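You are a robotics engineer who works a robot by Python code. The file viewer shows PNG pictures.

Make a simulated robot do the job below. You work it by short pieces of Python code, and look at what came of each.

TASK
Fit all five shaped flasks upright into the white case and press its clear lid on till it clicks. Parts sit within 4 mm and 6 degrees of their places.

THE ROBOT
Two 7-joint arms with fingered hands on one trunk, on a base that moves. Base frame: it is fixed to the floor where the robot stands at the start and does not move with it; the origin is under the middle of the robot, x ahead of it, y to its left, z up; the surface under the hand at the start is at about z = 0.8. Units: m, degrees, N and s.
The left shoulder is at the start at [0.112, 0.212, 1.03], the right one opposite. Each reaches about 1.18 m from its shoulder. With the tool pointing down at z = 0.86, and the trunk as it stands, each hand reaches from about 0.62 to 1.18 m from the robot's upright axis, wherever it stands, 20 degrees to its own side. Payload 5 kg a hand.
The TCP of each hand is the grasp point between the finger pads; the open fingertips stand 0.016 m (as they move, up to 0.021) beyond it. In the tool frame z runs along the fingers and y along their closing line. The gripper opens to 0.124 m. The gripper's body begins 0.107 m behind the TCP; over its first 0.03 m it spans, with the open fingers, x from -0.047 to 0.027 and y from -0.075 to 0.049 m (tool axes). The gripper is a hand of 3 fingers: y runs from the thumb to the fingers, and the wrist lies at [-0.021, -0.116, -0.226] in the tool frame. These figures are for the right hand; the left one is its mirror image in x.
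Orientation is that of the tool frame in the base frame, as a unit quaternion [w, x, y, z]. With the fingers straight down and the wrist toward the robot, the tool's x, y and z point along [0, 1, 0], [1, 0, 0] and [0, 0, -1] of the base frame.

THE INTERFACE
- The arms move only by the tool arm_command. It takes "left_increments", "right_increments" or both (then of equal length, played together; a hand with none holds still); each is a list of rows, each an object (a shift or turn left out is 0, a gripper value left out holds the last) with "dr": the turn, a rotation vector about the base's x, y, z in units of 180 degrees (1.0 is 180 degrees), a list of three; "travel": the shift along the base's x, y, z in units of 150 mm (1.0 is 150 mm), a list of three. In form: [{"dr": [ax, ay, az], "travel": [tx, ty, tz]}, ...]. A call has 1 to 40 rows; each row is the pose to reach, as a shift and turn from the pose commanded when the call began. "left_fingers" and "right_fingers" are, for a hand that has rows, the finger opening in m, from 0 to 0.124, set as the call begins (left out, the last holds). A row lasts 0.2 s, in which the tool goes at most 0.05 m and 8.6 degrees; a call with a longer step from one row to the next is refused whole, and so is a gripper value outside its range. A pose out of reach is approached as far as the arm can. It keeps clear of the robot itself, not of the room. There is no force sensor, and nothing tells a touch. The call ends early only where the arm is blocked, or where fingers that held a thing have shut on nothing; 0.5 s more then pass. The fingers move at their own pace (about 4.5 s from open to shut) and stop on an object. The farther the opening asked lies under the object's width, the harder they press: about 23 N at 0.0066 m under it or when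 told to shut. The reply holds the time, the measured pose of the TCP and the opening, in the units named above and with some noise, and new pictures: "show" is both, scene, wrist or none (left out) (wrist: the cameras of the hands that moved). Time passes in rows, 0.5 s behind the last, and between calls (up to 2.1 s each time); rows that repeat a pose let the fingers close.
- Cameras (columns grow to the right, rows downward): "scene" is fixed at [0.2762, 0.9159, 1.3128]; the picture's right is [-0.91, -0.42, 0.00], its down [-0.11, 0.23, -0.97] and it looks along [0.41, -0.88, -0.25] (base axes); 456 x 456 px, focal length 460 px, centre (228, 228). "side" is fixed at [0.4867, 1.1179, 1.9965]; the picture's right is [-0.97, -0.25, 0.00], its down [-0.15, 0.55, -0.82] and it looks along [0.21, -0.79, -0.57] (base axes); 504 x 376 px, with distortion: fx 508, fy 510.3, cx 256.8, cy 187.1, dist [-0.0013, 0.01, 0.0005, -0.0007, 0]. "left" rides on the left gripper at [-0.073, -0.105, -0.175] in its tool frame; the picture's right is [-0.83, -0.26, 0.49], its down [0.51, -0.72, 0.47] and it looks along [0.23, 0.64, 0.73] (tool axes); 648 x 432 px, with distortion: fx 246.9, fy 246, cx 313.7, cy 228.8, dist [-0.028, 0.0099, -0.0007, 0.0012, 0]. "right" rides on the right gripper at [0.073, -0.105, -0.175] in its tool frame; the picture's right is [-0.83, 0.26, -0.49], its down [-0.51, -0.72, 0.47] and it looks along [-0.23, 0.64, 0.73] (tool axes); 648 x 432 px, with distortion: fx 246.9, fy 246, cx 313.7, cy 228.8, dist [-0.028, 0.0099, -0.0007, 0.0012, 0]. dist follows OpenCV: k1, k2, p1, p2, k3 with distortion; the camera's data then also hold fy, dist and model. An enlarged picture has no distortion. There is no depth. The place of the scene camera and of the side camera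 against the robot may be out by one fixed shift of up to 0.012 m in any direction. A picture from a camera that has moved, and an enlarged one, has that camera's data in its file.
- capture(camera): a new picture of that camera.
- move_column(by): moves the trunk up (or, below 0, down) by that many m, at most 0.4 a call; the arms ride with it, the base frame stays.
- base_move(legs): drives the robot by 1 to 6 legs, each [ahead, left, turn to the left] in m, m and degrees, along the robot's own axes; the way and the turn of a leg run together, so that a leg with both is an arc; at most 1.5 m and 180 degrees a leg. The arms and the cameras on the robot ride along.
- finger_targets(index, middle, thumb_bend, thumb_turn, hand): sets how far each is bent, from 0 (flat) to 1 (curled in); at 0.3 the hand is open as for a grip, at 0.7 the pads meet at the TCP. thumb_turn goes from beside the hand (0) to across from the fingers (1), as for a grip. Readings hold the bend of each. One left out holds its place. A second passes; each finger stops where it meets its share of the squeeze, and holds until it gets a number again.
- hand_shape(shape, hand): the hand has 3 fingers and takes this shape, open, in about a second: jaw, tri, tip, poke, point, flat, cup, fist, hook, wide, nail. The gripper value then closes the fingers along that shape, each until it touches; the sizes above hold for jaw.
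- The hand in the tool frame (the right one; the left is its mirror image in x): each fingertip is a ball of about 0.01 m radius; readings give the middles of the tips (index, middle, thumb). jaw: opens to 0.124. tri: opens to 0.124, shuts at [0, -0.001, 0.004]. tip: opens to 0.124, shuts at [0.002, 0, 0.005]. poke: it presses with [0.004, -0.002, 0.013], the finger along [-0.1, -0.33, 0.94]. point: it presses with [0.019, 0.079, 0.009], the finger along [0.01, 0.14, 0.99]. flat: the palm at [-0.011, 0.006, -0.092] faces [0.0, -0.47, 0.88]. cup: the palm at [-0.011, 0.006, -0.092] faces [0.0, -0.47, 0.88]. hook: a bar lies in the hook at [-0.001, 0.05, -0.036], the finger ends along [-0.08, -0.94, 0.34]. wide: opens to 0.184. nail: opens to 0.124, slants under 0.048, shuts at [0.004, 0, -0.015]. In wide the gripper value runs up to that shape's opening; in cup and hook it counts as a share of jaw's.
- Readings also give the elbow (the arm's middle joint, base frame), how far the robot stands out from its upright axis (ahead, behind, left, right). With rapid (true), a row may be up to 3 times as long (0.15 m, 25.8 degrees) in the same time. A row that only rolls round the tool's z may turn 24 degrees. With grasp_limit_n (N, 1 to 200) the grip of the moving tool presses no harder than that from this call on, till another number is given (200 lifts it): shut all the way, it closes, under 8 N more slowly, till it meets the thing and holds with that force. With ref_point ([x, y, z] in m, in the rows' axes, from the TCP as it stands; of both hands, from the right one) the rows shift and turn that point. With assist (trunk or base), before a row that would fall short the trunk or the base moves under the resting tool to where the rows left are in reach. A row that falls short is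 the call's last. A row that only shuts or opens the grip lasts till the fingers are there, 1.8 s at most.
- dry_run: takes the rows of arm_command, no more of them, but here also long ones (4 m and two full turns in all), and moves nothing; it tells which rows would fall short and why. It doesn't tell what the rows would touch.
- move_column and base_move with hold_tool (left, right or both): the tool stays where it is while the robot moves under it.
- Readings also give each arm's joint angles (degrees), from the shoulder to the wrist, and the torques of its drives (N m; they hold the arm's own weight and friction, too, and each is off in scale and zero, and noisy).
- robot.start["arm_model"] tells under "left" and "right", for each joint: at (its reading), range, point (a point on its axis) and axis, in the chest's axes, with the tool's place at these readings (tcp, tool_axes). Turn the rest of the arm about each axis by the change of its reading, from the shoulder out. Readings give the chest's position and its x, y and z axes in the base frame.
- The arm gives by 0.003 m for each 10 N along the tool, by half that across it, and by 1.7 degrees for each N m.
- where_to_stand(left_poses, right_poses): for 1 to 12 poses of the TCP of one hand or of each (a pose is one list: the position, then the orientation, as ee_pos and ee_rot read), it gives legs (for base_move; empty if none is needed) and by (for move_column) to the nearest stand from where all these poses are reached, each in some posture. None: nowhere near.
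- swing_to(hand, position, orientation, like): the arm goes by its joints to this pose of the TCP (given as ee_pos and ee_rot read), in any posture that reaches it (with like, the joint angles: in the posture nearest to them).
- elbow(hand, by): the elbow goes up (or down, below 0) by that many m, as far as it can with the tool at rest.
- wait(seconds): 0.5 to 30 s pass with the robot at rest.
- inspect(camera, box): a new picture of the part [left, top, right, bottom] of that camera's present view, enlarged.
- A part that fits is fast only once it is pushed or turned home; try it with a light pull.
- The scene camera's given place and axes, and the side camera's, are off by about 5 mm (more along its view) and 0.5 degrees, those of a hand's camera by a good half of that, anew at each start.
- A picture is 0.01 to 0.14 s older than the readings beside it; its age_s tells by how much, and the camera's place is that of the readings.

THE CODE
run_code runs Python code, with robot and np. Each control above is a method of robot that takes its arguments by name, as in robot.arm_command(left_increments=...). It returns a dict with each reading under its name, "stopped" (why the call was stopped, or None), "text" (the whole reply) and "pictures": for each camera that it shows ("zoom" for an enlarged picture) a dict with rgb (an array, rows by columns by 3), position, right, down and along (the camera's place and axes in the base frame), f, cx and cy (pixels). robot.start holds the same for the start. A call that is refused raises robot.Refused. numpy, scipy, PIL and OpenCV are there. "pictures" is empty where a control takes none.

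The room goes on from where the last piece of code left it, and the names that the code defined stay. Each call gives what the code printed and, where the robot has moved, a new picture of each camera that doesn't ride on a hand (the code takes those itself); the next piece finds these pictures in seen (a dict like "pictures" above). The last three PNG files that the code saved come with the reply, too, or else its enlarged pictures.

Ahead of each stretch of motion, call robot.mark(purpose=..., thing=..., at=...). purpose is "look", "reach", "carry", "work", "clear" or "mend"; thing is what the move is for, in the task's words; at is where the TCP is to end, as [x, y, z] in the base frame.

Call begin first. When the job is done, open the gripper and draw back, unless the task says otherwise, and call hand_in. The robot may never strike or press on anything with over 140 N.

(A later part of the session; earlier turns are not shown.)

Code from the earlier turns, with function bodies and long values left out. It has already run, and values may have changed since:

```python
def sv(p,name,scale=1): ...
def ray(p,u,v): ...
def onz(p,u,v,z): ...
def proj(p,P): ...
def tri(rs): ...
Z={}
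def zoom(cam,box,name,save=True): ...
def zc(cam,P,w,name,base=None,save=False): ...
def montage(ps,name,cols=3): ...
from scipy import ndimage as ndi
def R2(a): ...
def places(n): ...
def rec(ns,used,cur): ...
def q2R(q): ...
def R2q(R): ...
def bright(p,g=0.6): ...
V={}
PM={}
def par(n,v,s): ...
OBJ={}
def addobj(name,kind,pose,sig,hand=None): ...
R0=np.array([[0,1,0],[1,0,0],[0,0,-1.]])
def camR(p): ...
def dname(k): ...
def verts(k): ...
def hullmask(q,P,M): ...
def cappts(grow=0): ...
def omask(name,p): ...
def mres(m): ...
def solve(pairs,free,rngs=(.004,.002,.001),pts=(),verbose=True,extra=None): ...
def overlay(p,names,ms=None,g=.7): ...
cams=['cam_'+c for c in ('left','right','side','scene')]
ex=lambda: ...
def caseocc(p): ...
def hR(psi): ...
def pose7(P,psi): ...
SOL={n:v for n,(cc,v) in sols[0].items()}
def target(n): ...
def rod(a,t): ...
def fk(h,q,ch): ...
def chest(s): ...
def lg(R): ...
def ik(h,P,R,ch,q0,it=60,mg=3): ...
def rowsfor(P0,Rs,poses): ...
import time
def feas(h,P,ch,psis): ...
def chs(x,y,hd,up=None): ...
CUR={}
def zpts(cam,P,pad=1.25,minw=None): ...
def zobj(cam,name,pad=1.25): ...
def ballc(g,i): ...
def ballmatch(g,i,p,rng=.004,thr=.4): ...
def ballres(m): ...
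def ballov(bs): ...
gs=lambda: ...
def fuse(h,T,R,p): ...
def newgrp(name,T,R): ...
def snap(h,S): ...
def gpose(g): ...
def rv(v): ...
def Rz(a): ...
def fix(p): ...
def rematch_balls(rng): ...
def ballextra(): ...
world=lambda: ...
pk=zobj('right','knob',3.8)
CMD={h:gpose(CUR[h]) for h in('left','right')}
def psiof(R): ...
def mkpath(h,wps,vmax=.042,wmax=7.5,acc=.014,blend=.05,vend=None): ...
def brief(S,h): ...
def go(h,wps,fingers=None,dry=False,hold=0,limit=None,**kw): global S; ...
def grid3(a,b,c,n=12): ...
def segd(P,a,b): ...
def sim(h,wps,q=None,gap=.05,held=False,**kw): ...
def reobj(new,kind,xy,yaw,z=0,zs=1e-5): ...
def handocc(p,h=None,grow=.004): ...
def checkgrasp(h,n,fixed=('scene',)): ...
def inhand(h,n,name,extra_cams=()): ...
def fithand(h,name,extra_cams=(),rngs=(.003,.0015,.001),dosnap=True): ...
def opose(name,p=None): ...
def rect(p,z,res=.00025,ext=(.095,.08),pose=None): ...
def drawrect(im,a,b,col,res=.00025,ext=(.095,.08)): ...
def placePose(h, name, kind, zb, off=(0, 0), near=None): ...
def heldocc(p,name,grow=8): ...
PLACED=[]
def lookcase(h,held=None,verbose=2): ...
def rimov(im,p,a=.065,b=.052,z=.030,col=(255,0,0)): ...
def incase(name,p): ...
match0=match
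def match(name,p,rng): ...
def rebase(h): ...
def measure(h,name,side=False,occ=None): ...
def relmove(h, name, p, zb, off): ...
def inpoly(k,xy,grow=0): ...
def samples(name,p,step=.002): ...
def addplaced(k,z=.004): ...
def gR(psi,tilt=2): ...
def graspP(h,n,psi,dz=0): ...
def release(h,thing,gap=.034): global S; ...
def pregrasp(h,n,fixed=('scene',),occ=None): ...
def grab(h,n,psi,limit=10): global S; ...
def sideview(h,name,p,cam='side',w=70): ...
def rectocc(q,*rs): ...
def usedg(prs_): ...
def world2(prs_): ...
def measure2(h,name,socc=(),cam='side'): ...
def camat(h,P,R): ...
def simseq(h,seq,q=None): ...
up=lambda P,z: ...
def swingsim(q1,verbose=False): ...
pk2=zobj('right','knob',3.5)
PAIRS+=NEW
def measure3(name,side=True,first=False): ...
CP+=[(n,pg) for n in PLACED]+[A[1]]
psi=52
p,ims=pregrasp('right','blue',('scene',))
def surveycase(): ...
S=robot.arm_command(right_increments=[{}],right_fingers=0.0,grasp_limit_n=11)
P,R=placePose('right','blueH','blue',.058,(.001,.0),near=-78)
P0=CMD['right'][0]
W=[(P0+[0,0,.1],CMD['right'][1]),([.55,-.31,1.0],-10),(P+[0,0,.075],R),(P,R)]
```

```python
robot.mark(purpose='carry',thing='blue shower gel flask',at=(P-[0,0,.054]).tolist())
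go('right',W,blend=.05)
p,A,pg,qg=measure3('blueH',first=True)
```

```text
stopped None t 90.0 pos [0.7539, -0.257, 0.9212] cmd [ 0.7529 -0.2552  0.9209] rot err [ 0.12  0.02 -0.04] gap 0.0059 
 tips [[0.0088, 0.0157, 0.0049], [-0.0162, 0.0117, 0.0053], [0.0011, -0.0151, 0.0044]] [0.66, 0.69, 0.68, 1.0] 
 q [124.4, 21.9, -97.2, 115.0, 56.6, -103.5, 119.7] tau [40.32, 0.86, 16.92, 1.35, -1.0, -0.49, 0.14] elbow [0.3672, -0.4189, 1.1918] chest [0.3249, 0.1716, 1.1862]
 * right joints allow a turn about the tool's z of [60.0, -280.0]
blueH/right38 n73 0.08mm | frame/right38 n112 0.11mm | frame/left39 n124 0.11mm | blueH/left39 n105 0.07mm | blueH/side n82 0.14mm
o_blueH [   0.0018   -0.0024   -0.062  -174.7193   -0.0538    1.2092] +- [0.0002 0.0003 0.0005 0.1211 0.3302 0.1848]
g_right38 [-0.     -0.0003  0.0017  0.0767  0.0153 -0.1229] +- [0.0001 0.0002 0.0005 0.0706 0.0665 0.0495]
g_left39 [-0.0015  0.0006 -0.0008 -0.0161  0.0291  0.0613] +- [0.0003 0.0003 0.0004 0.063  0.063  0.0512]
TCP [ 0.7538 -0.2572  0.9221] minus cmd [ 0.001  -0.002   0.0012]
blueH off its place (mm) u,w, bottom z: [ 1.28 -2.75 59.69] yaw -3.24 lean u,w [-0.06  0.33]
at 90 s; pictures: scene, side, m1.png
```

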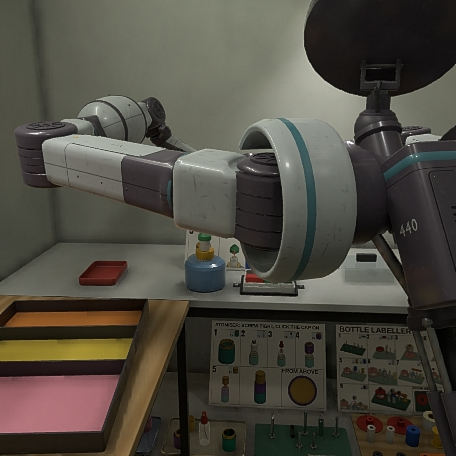

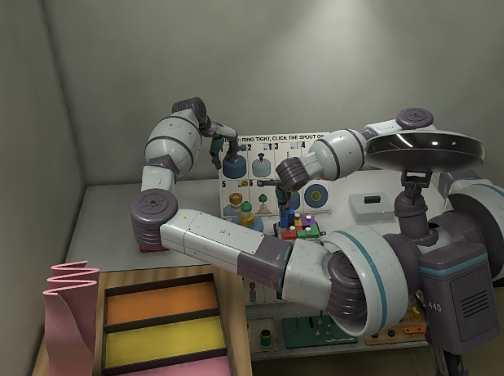

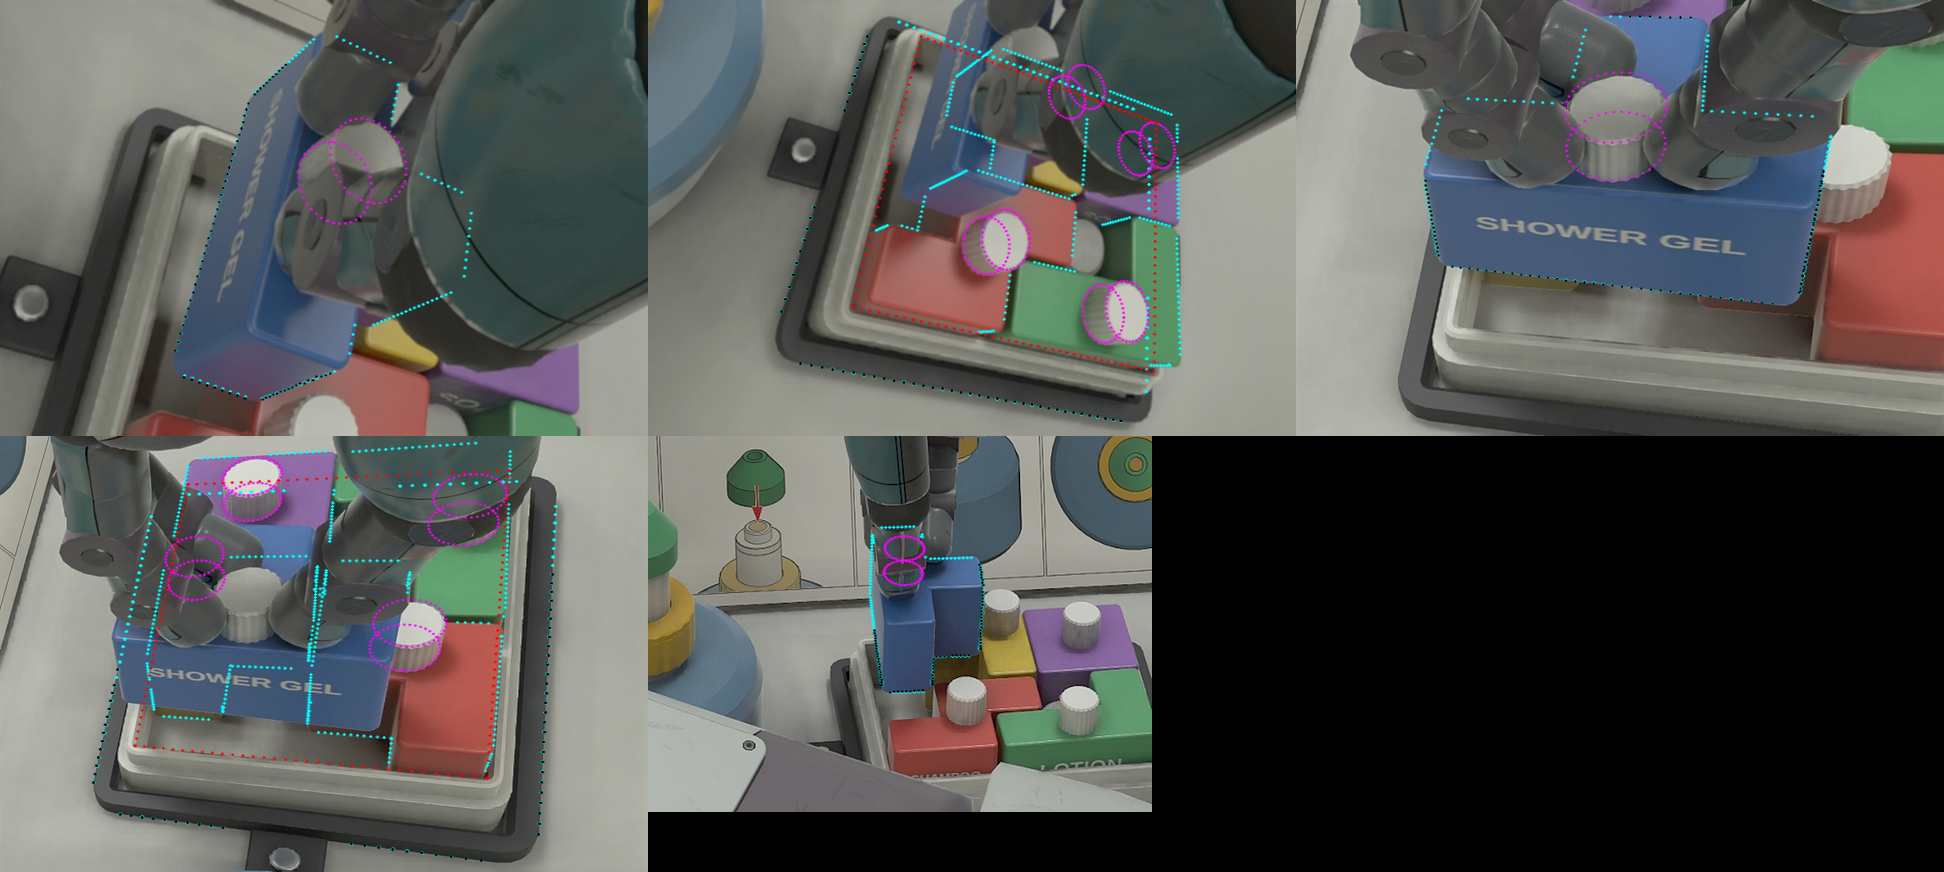

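```python
PAIRS.append(A[1])
W=[relmove('right','blueH',p,.054,(.001,.0)),relmove('right','blueH',p,.046,(.001,.0)),relmove('right','blueH',p,.0345,(.0002,.0004))]
go('right',W,acc=.003,vmax=.006,wmax=3,blend=.002)
p,A,pg,qg=measure3('blueH')
```

```text
stopped None t 91.6 pos [0.7521, -0.2549, 0.8951] cmd [ 0.7508 -0.2528  0.8957] rot err [ 0.28 -0.06  0.18] gap 0.0055 
 tips [[0.0088, 0.0157, 0.0049], [-0.0162, 0.0117, 0.0053], [0.0011, -0.0151, 0.0044]] [0.66, 0.68, 0.68, 1.0] 
 q [122.5, 22.5, -98.4, 115.7, 53.7, -100.9, 117.6] tau [39.5, -0.46, 16.33, 1.97, -0.98, -0.42, 0.17] elbow [0.3602, -0.4229, 1.1785] chest [0.3251, 0.1714, 1.1861]
 * right joints allow a turn about the tool's z of [60.0, -270.0]
blueH/right40 n60 0.11mm | frame/right40 n112 0.10mm | frame/left41 n110 0.11mm | blueH/left41 n85 0.07mm | blueH/side n61 0.12mm
o_blueH [   0.002    -0.003    -0.0623 -174.2256    0.7645    1.3107] +- [0.0002 0.0003 0.0005 0.1526 0.3735 0.3091]
g_right40 [ 0.0006  0.0006  0.0009  0.0596 -0.0007 -0.0999] +- [0.0001 0.0002 0.0005 0.0752 0.0742 0.0507]
g_left41 [-0.0013  0.0011 -0.0009  0.0149  0.0372  0.0399] +- [0.0003 0.0004 0.0004 0.0665 0.0657 0.0574]
TCP [ 0.7524 -0.2542  0.8961] minus cmd [ 0.0016 -0.0014  0.0004]
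blueH off its place (mm) u,w, bottom z: [ 1.3   0.78 33.42] yaw 0.66 lean u,w [-0.94 -0.14]
at 92 s; pictures: scene, side, m1.png
```

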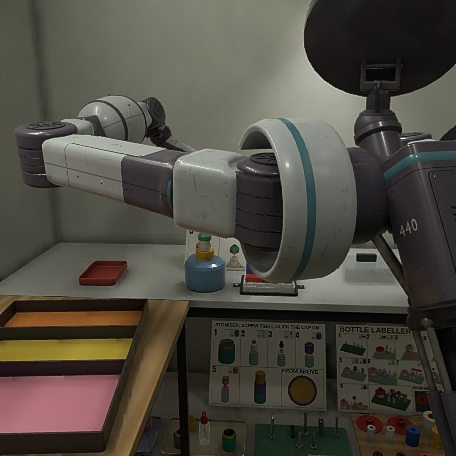

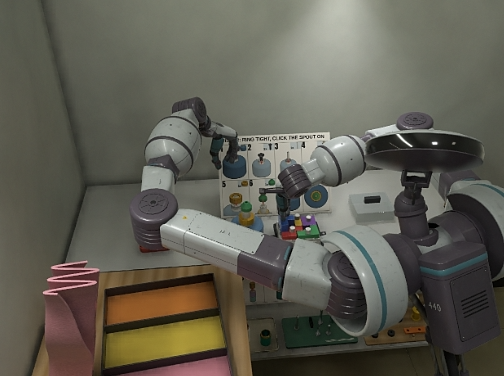

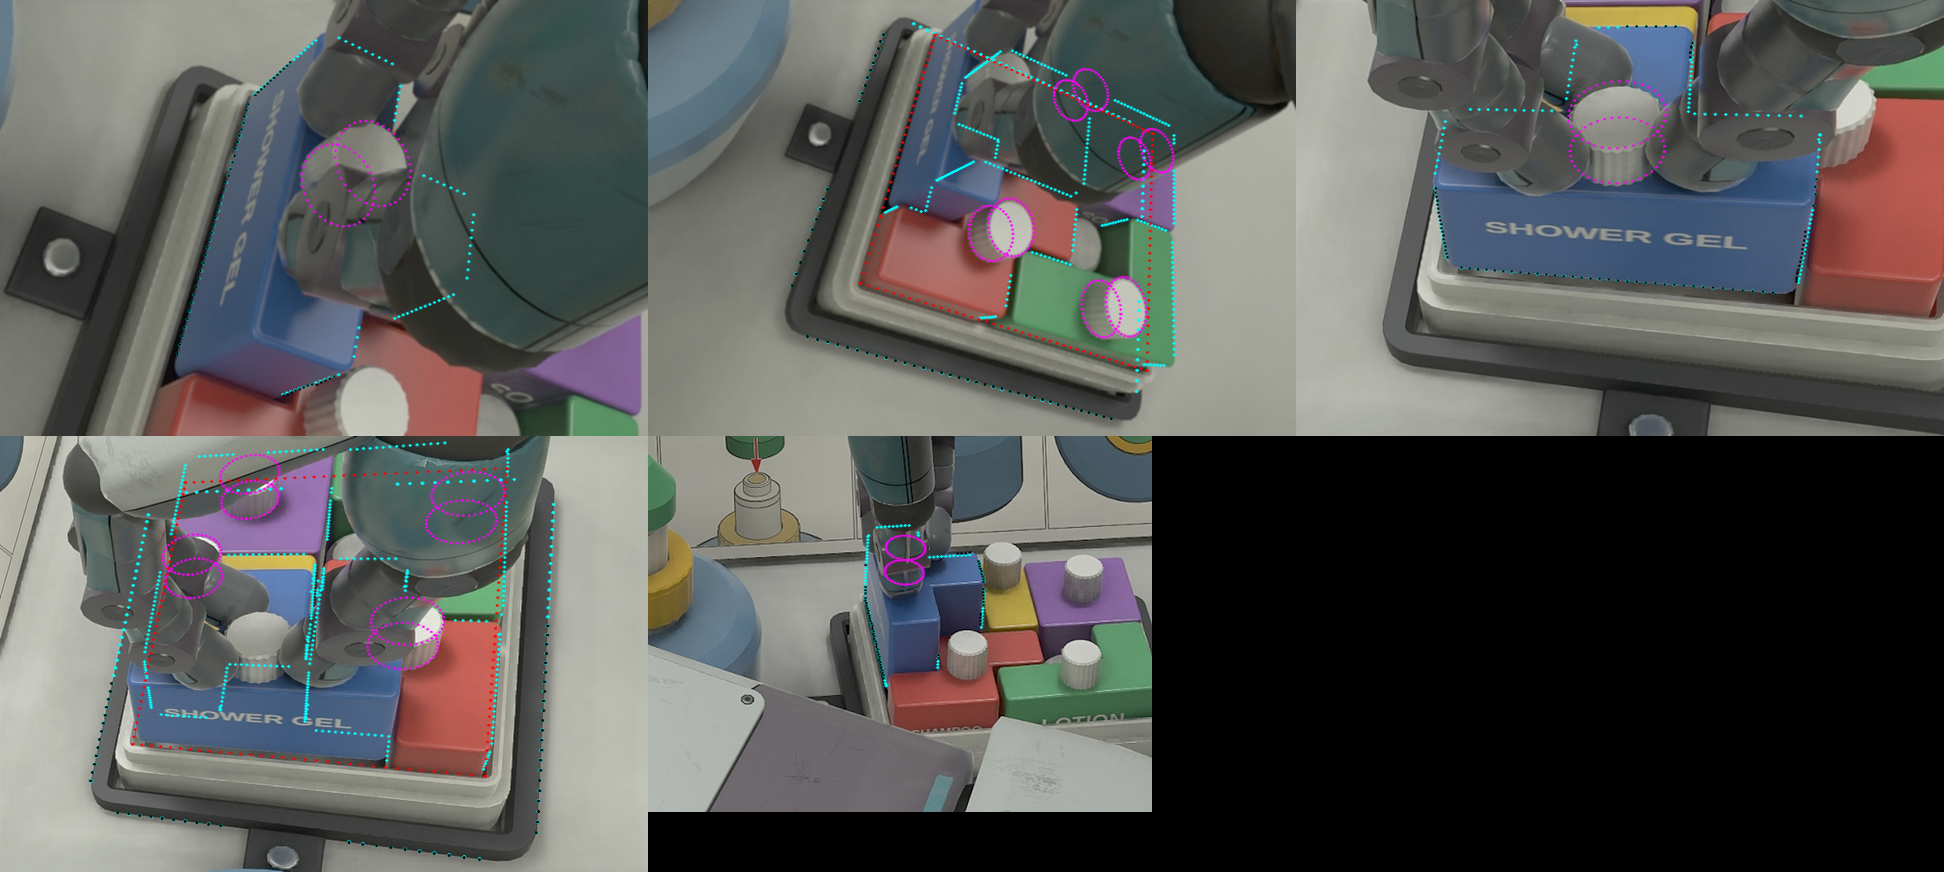

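```python
W=[relmove('right','blueH',p,.0328,(-.0005,.0006)),relmove('right','blueH',p,.022,(-.0004,.0005)),relmove('right','blueH',p,.0045,(0,.0002))]
go('right',W,acc=.002,vmax=.006,wmax=3,blend=.001)
p,A,pg,qg=measure3('blueH')
```

```text
stopped None t 93.6 pos [0.7509, -0.2545, 0.867] cmd [ 0.7507 -0.2533  0.8667] rot err [0.15 0.05 0.01] gap 0.0053 
 tips [[0.0088, 0.0157, 0.0049], [-0.0162, 0.0117, 0.0053], [0.0011, -0.0151, 0.0044]] [0.66, 0.68, 0.69, 1.0] 
 q [121.0, 21.6, -100.6, 114.6, 51.9, -100.6, 118.8] tau [39.67, -0.5, 15.96, 2.41, -1.0, -0.46, 0.16] elbow [0.3665, -0.417, 1.1667] chest [0.325, 0.1715, 1.1863]
 * right joints allow a turn about the tool's z of [60.0, -270.0]
frame/right42 n112 0.12mm | frame/left43 n92 0.10mm | blueH/left43 n30 0.07mm | blueH/side n12 0.24mm
o_blueH [   0.0019   -0.0023   -0.0617 -174.1394   -0.0113    0.0536] +- [0.0003 0.0005 0.0007 0.2714 1.1178 0.7073]
g_right42 [ 0.0007 -0.0002  0.0002 -0.0096 -0.0074 -0.039 ] +- [0.0002 0.0001 0.0006 0.0787 0.0793 0.0524]
g_left43 [-0.0012  0.0007 -0.0006  0.0558  0.0446  0.0232] +- [0.0004 0.0004 0.0005 0.0696 0.067  0.0618]
TCP [ 0.7515 -0.255   0.8671] minus cmd [ 0.0007 -0.0017  0.0003]
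blueH off its place (mm) u,w, bottom z: [-1.22 -1.18  4.98] yaw 0.10 lean u,w [1.04 1.41]
at 94 s; pictures: scene, side, m1.png
```

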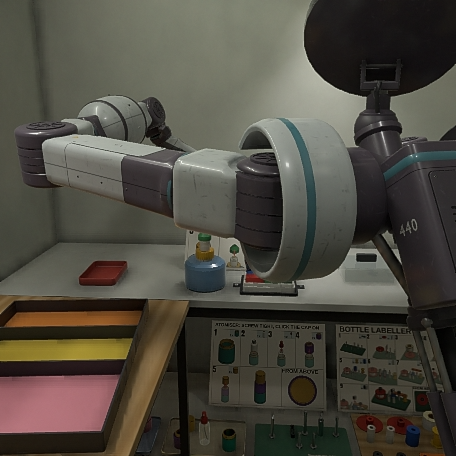

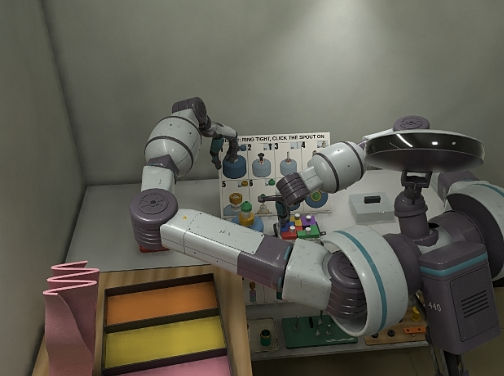

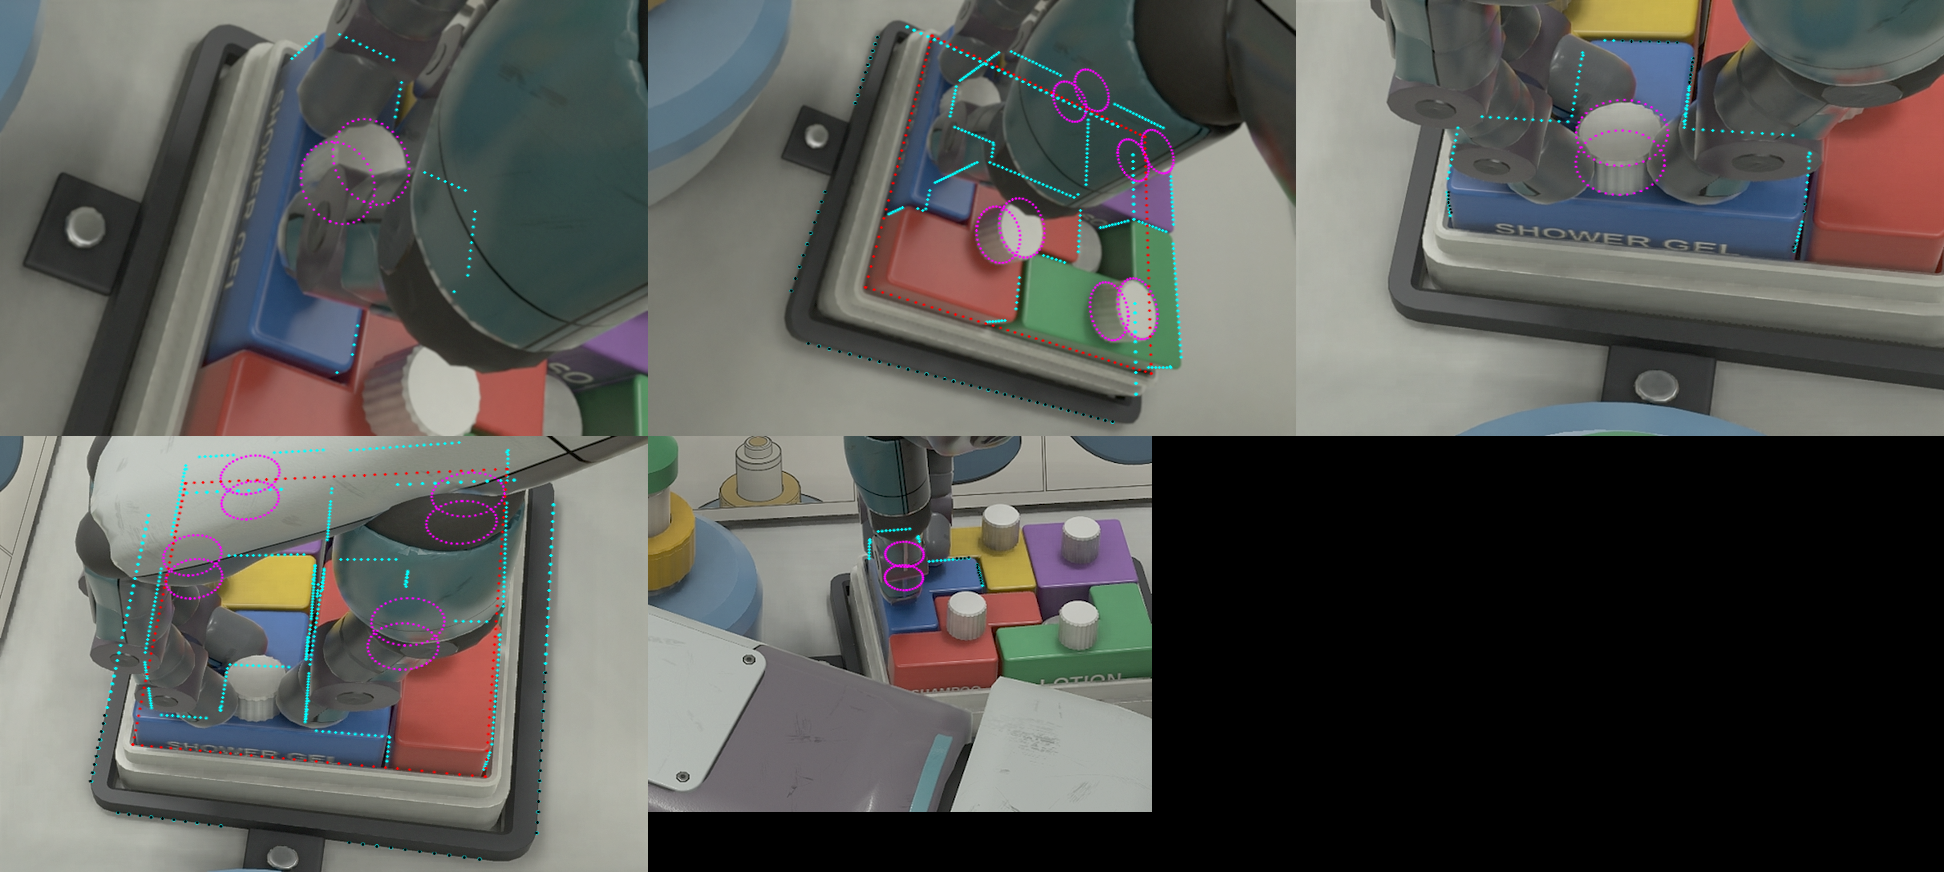

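```python
release('right','blue shower gel flask',.034)
addplaced('blue',.004)
par('ldims',[.0725,.0595,.002,.047],[.004,.004,.0007,.003])
def dname(k): return {'frame':'fdims','knob':'kdims','lid':'ldims'}.get(k,'dims')
opose1=opose
def opose(name,p=None):
    if OBJ[name].get('parent'):
        t,R=opose1(OBJ[name]['parent'],p); return t+R@[0,0,V['kz'][0]],R
    return opose1(name,p)
par('kz',[.0465],[.002])
match1=match
def match(name,p,rng):
    if OBJ[name]['kind']!='lid': return (match0 if OBJ[name]['kind']=='knob' else match1)(name,p,rng)
    As,uv,nr=samples(name,p,.004)
    if len(uv)==0: return None
    d=V['ldims']; L=As@d; k=~((np.abs(L[:,0])>d[0]-.007)&(np.abs(L[:,1])>d[1]-.007)); As,uv,nr=As[k],uv[k],nr[k]
    t,_=opose(name,p); mpp=float((t-p['position'])@np.array(p['along']))/p['f']
    if 'Fs' not in p: p['Fs']=ndi.gaussian_filter(np.array(p['rgb'],float),(1,1,0))
    F=p['Fs']; H,W=F.shape[:2]; Rg=max(2.5,rng/mpp); s=np.arange(-Rg,Rg,.25); P=uv[:,None]+s[None,:,None]*nr[:,None]; te=np.stack([-nr[:,1],nr[:,0]],1)[:,None]
    at=lambda P:np.mean([np.stack([ndi.map_coordinates(F[...,c],[Q[...,1],Q[...,0]],order=1,mode='nearest') for c in range(3)],-1) for Q in(P-4*te,P-2*te,P,P+2*te,P+4*te)],0)
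    gq=np.linalg.norm(at(P+nr[:,None])-at(P-nr[:,None]),axis=-1); j=gq.argmax(1); ok=(j>0)&(j<len(s)-1)&(gq.max(1)>3); mm=uv+s[j][:,None]*nr
    if 'occ' in p:
        o=np.round(mm).astype(int).clip([0,0],[W-1,H-1]); ok&=p['occ'][o[:,1],o[:,0]]==0
    if ok.sum()<4: return None
    return dict(name=name,p=p,A=As[ok],m=mm[ok],n=nr[ok],mpp=mpp)
addobj('lid','lid',[*V['o_knob'][:2],0,V['o_knob'][3],0,0],[.05,.05,1e-5,20,1e-3,1e-3]); OBJ['lidK']=dict(kind='knob',hand=None,parent='lid')
pL=zobj('left','lid',1.15); pL['occ']=handocc(pL,'right',.02)
LV=[Z['side_lid'],Z['scene_lid'],pk,pk2,Z['right_lid']]; rectocc(Z['scene_lid'],(280,280,456,456),(0,0,40,170)); rectocc(pk2,(480,0,648,300))
LP=[(n,x) for x in LV for n in('lid','lidK')]
ms=solve(LP,['o_lid','ldims','kdims','kz'],rngs=(.004,.002,.001))
A=PAIRS+LP+CP
t0=time.time(); ms=solve(A,[k for k in world2(A) if k!='o_lidK']+['ldims','kdims','kz'],rngs=(.001,),extra=ballextra,verbose=False); print(time.time()-t0)
for k in cams+['zt','fdims','o_frame','o_lid','ldims','kdims','kz']: print(k,V[k])
montage([overlay(x,['lid','lidK'],ms) for x in LV+[pL]],'m1.png')
```

```text
stopped None t 95.2 pos [0.7508, -0.2545, 0.8674] cmd [ 0.7507 -0.2533  0.8667] rot err [0.04 0.04 0.01] gap 0.0361 
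 tips [[0.0089, 0.0274, 0.0045], [-0.0149, 0.0273, 0.0045], [-0.0003, -0.0275, 0.003]] [0.59, 0.59, 0.59, 1.0] 
 q [121.0, 21.6, -100.6, 114.6, 51.9, -100.6, 118.8] tau [39.49, -0.3, 15.44, 2.32, -0.82, -0.41, 0.12] elbow [0.368, -0.4175, 1.1644] chest [0.3249, 0.1716, 1.1863]
 * right joints allow a turn about the tool's z of [60.0, -270.0]
lid/side n55 0.58mm | lidK/side n76 0.17mm | lid/scene n83 0.35mm | lidK/scene n76 0.12mm | lid/right4 n113 0.24mm | lidK/right4 n76 0.68mm | lid/right25 n59 0.35mm | lidK/right25 n126 0.21mm | lid/right0 n56 0.20mm | lidK/right0 n43 0.15mm
o_lid [ 0.4567 -0.4706 -0.     21.4549  0.     -0.    ] +- [0.0001 0.     0.     0.0615 0.001  0.001 ]
ldims [0.0721 0.0588 0.0012 0.0474] +- [0.0001 0.0001 0.0004 0.0002]
kdims [0.0299 0.0079 0.0035 0.0241] +- [0.0001 0.     0.0004 0.0003]
kz [0.0466] +- [0.0002]
12.832437515258789
cam_left [ 0.001  -0.0029  0.0037 -0.0967  0.0713 -0.321 ]
cam_right [ 0.0021 -0.001   0.0052  0.0441  0.0281 -0.0117]
cam_side [-0.0053 -0.0069  0.0042 -0.5745  0.1959  0.023 ]
cam_scene [-0.0013 -0.0016  0.0001 -0.3836  0.0058  0.1978]
zt [0.8005]
fdims [0.082  0.069  0.0037 0.0074]
o_frame [ 0.6968 -0.2636  0.     20.4279 -0.     -0.    ]
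o_lid [ 0.4566 -0.4703 -0.     21.4739  0.     -0.    ]
ldims [0.072  0.0587 0.0005 0.0474]
kdims [0.0299 0.0079 0.0032 0.024 ]
kz [0.047]
at 95 s; pictures: scene, side, m1.png
```

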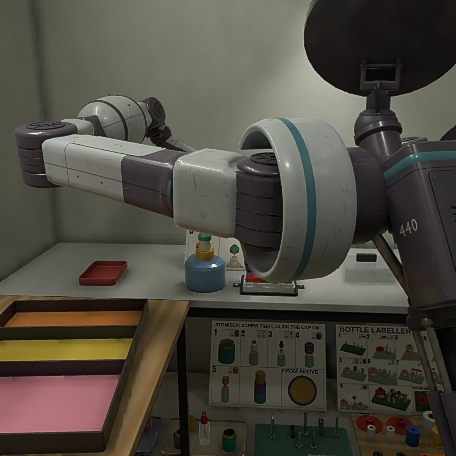

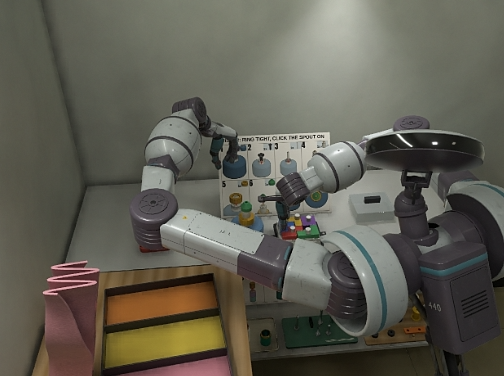

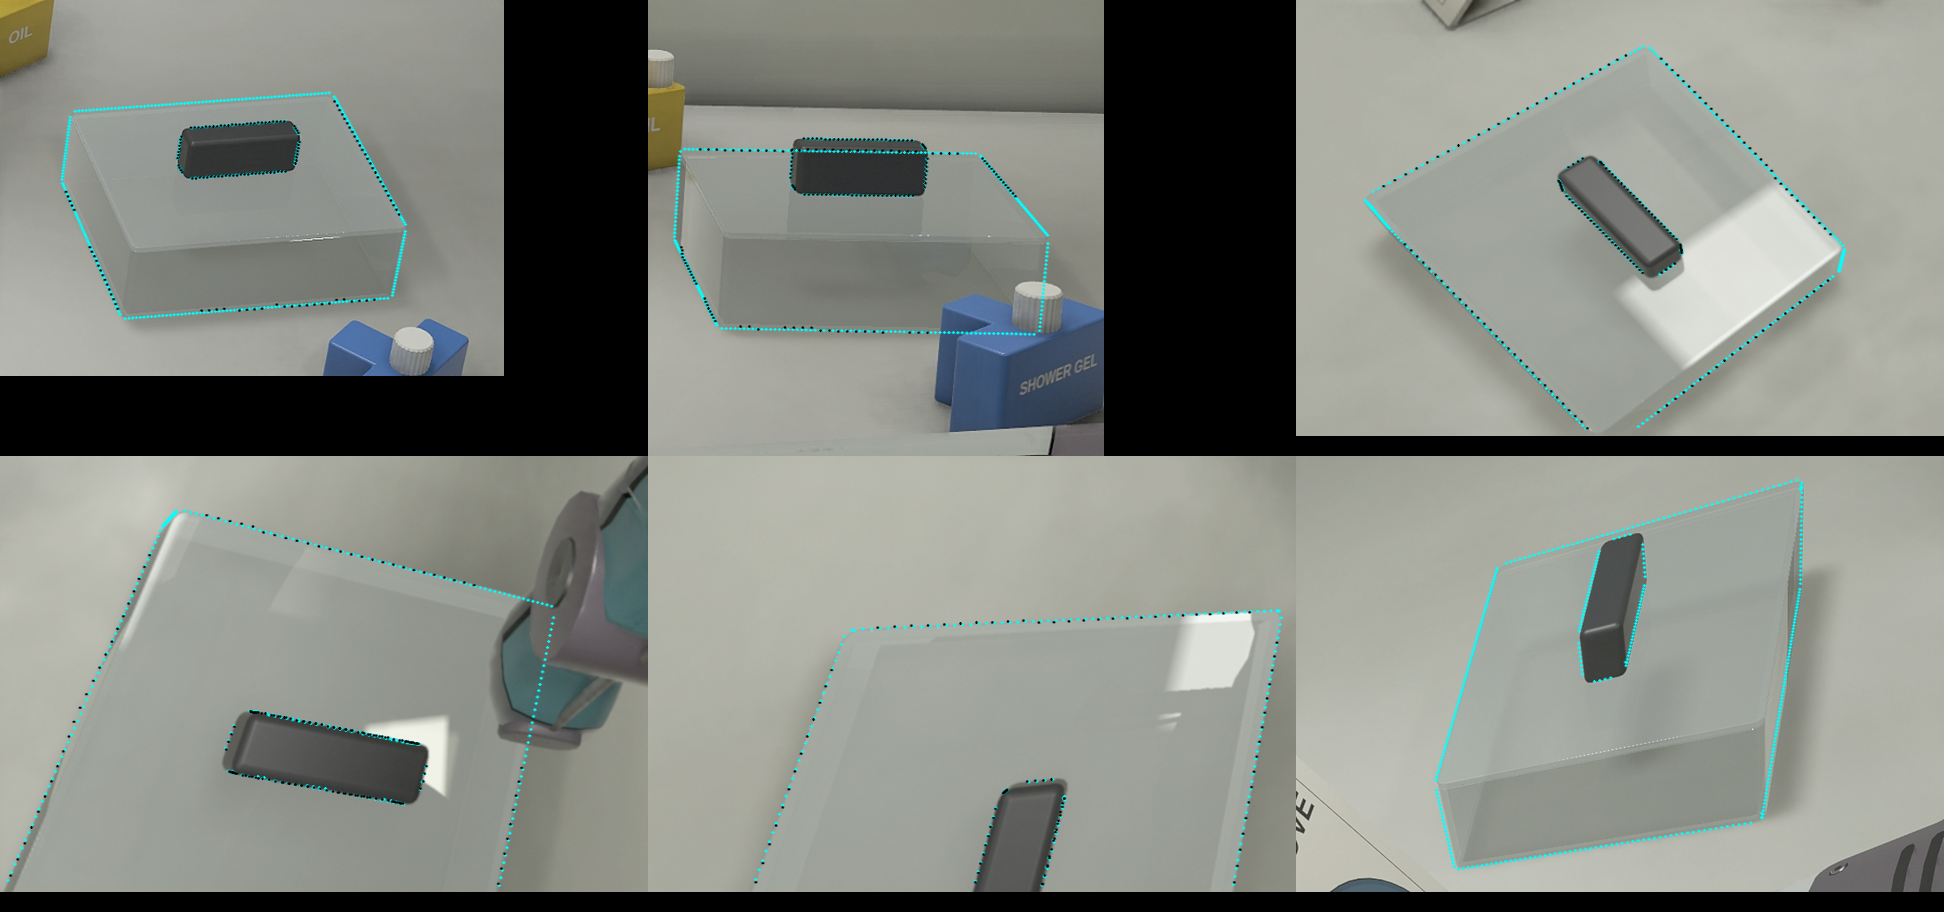

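```python
V['ldims'][:]=[.072,.059,.0012,.047]; V['kz'][:]=.047
def lidP(dz=0):
    psi=V['o_lid'][3]-90; return np.r_[V['o_lid'][:2],V['zt'][0]+.047+.0158+dz]-hR(psi)@[-.002,0,0],gR(psi)
P0=CMD['right'][0]
W=[(P0+[0,0,.1],CMD['right'][1]),([.56,-.34,.98],-72),lidP(.11),lidP(.036)]
sim('right',W,gap=.035,blend=.06)
robot.mark(purpose='reach',thing='clear lid',at=lidP()[0].tolist())
go('right',W,blend=.06)
snap('right',S); g=CUR['right']; p=zobj('right','lid',1.1); p['occ']=handocc(p,grow=.005); p2=zobj('right','lidK',1.5); p2['occ']=handocc(p2,grow=.003)
ms=solve([('lid',p),('lidK',p2)],['g_'+g],rngs=(.004,.002,.001),verbose=2)
T,R=gpose(g); print(T,T-CMD['right'][0],hR(psiof(R)).T@(opose('lidK')[0]-T))
montage([overlay(p,['lid','lidK'],ms),overlay(p2,['lidK'],ms)]+surveycase(),'m1.png',2)
```

```text
sim: bad 0 min elbow z 1.172 end elbow [-0.0442 -0.406   1.1755] q [ 123.   72. -100.  132.   46.  -78.   86.] {'card': (0.094, 'fing'), 'mister': (0.047, 'tip'), 'cloth': (0.563, 'fore')}
stopped None t 98.7 pos [0.4585, -0.4716, 0.8977] cmd [ 0.4584 -0.4696  0.8993] rot err [ 0.03 -0.08 -0.16] gap 0.0359 
 tips [[0.009, 0.026, 0.0041], [-0.0149, 0.0273, 0.0045], [-0.0003, -0.0275, 0.003]] [0.6, 0.59, 0.59, 1.0] 
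 q [125.8, 72.2, -102.9, 131.3, 45.8, -76.9, 85.9] tau [24.92, -1.46, 14.67, 2.46, -0.91, 0.42, 0.11] elbow [-0.0432, -0.4038, 1.1784] chest [0.3249, 0.1721, 1.1856]
 * right joints allow a turn about the tool's z of [90.0, -240.0]
lid/right44 n98 0.49mm | lidK/right44 n41 0.04mm
g_right44 [ 0.0009 -0.0011 -0.0001  0.0377  0.0523 -0.0801] +- [0.0001 0.0002 0.0003 0.0738 0.0742 0.0668]
[ 0.459  -0.4727  0.8972] [ 0.0006 -0.0031 -0.0021] [-0.0014 -0.0031  0.0497]
purpleC/left45 n35 0.10mm | purpleC/side n34 0.12mm | greenC/left45 n46 0.11mm | greenC/side n46 0.12mm | redC/left45 n71 0.09mm | redC/side n35 0.12mm | yellowC/left45 n54 0.11mm | yellowC/side n30 0.13mm | blueC/left45 n92 0.16mm | blueC/side n38 0.23mm | frame/left45 n180 0.10mm
o_purpleC [ 0.6684 -0.3015  0.0042 20.4262 -0.     -0.    ] +- [0.0002 0.0002 0.0003 0.4028 0.001  0.001 ]
o_greenC [  0.6583  -0.2363   0.0044 201.6809   0.       0.    ] +- [0.0002 0.0001 0.0002 0.1833 0.001  0.001 ]
o_redC [ 0.7119 -0.2298  0.0044 19.9801 -0.     -0.    ] +- [0.0002 0.0001 0.0002 0.1442 0.001  0.001 ]
o_yellowC [ 0.7089 -0.3016  0.0042 20.793   0.      0.    ] +- [0.0002 0.0002 0.0003 0.3132 0.001  0.001 ]
o_blueC [  0.7494  -0.258    0.0044 110.3696  -0.      -0.    ] +- [0.0002 0.0001 0.0002 0.2098 0.001  0.001 ]
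purpleC off its place (mm) u,w, bottom z: [-0.86  0.35  4.22] yaw -0.00 lean u,w [0. 0.]
greenC off its place (mm) u,w, bottom z: [-0.53 -0.02  4.42] yaw 1.25 lean u,w [0. 0.]
redC off its place (mm) u,w, bottom z: [-0.06  0.37  4.4 ] yaw -0.45 lean u,w [0. 0.]
yellowC off its place (mm) u,w, bottom z: [-1.85 -0.85  4.24] yaw 0.37 lean u,w [0. 0.]
blueC off its place (mm) u,w, bottom z: [-0.73 -0.14  4.35] yaw -0.06 lean u,w [0. 0.]
at 99 s; pictures: scene, side, m1.png
```

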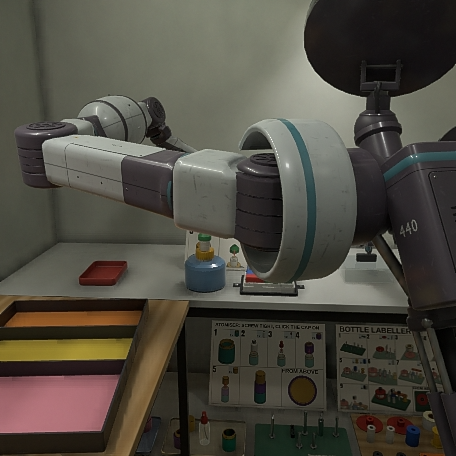

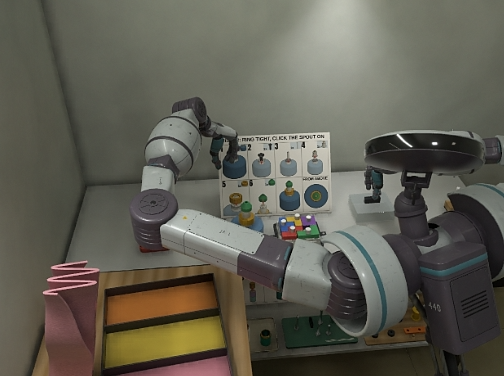

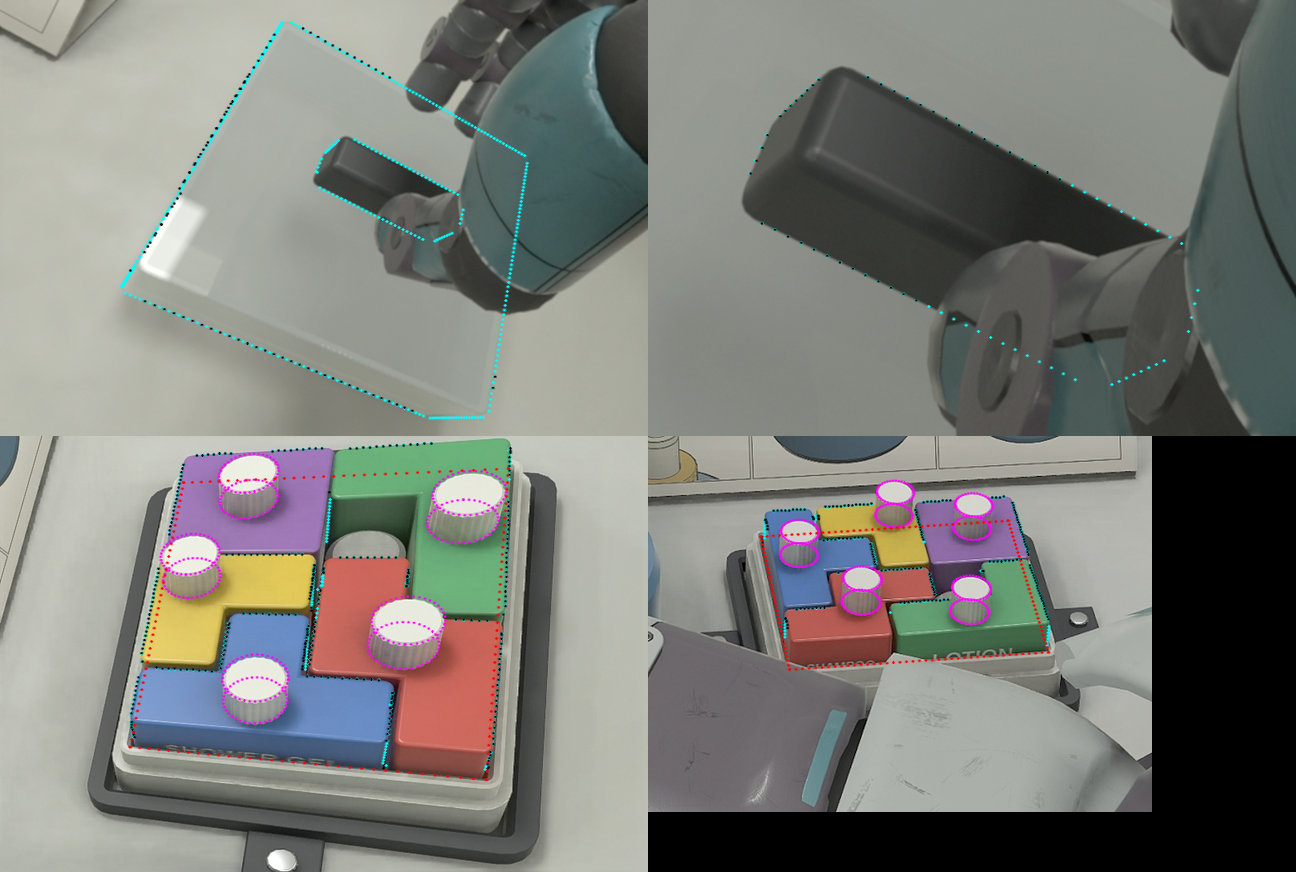

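```python
CMD['right']=(gpose(CUR['right'])[0],CMD['right'][1])
go('right',[lidP(.026),lidP(0)],acc=.006,blend=.005)
S=robot.arm_command(right_increments=[{}],right_fingers=0.0,grasp_limit_n=18); brief(S,'right')
def measurelid(first=False,withcase=True,side=True,rn=None):
    h='right'; snap(h,S); g=CUR[h]; snap('left',S); gl=CUR['left']
    if first:
        T,Rt=gpose(g); H=Rt@R0.T; t,R=opose('lid'); Ro=H.T@R; x=H.T@(t-T)-[0,0,.056]+Ro@[0,0,.056]
        addobj('lidH','lid',[*x,np.degrees(np.arctan2(Ro[1,0],Ro[0,0])),0,2],[.003,.003,.002,5,3,3],hand=h); OBJ['lidHK']=dict(kind='knob',hand=h,parent='lidH')
    PM['o_lidH']=V['o_lidH'].copy()
    p=zobj(h,'lidH',1.1); p['occ']=handocc(p,grow=.006); p2=zobj(h,'lidHK',1.4); p2['occ']=handocc(p2,grow=.003)
    solve([('lidHK',p2)],['o_lidH'],rngs=(.004,.002),verbose=False)
    t,R=opose('lidH',p); B,T_=verts('lid'); P=(np.concatenate([B,T_])@V['ldims'])@R.T+t
    ql=zpts('left',P,1.2); ql['hg']=g; ql['occ']=handocc(ql,h,grow=.006); A=[('lidH',p),('lidHK',p2),('lidH',ql),('lidHK',ql)]; views=[p,p2,ql]
    qf=zobj('left','frame'); qf['hg']=g; qf['occ']=handocc(qf,h,grow=.006)|heldocc(qf,'lidH')|caseocc(qf)
    for n in PLACED: qf['occ']|=heldocc(qf,n)
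    solve([('frame',qf)],['g_'+gl],rngs=(.005,.002,.001),verbose=False); A.append(('frame',qf))
    if withcase: pf,_=lookcase(h,'lidH',verbose=False); A.append(('frame',pf))
    if side: qs=zpts('side',P,1.2); qs['hg']=g; qs['occ']=handocc(qs,h,grow=.004); A+=[('lidH',qs),('lidHK',qs)]; views.append(qs)
    ms=solve(A,['o_lidH','g_'+g,'g_'+gl],rngs=rn or (.003,.002,.001,.0008),verbose=2)
    print('TCP',gpose(g)[0],'minus cmd',gpose(g)[0]-CMD[h][0]); SOL['lid']=(0,np.zeros(2)); incase('lidH',p)
    montage([overlay(x,['lidH','lidHK'],ms) for x in views]+[overlay(qf,['frame'],ms)]+([overlay(pf,['frame'],ms)] if withcase else []),'m1.png',3); return p,A
p,A=measurelid(True,False)
```

```text
stopped None t 100.0 pos [0.4581, -0.469, 0.8652] cmd [ 0.4584 -0.4696  0.8633] rot err [ 0.03 -0.08 -0.16] gap 0.0359 
 tips [[0.009, 0.026, 0.0041], [-0.0149, 0.0273, 0.0045], [-0.0003, -0.0275, 0.003]] [0.6, 0.59, 0.59, 1.0] 
 q [124.1, 71.6, -105.9, 130.9, 41.9, -74.9, 88.6] tau [25.24, -0.15, 15.36, 3.67, -0.97, 0.13, 0.18] elbow [-0.0397, -0.4094, 1.1763] chest [0.3252, 0.1721, 1.1853]
 * right joints allow a turn about the tool's z of [90.0, -240.0]
stopped None t 101.9 pos [0.458, -0.469, 0.8647] cmd [ 0.4584 -0.4696  0.8633] rot err [ 0.03 -0.08 -0.16] gap 0.0128 
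 tips [[0.0092, 0.0146, 0.0045], [-0.0163, 0.0163, 0.0051], [0.0004, -0.0146, 0.0029]] [0.67, 0.66, 0.66, 1.0] 
 q [124.1, 71.5, -105.9, 130.9, 41.8, -74.9, 88.7] tau [25.29, -1.34, 15.09, 3.41, -0.93, 0.29, 0.24] elbow [-0.0397, -0.4094, 1.1763] chest [0.3251, 0.1719, 1.1853]
 * right joints allow a turn about the tool's z of [90.0, -240.0]
lidH/right46 n98 0.13mm | lidHK/right46 n19 0.07mm | lidH/left47 n78 0.42mm | lidHK/left47 n19 0.20mm | frame/left47 n180 0.10mm | lidH/side n67 0.16mm | lidHK/side n26 0.39mm
o_lidH [-0.0009 -0.002  -0.0624 89.9905  0.2248  1.5842] +- [0.0002 0.0001 0.0003 0.0986 0.144  0.1465]
g_right46 [ 0.0009 -0.0003 -0.0005  0.0051  0.0186 -0.0171] +- [0.0002 0.0003 0.0003 0.077  0.0766 0.0741]
g_left47 [-0.0012  0.0012 -0.0007 -0.0248  0.1059  0.0066] +- [0.0002 0.0003 0.0004 0.0603 0.0509 0.0393]
TCP [ 0.459  -0.4688  0.8639] minus cmd [0.0005 0.0007 0.0006]
lidH off its place (mm) u,w, bottom z: [-296.09 -109.04    1.06] yaw 0.88 lean u,w [-0.36  0.36]
at 102 s; pictures: scene, side, m1.png
```

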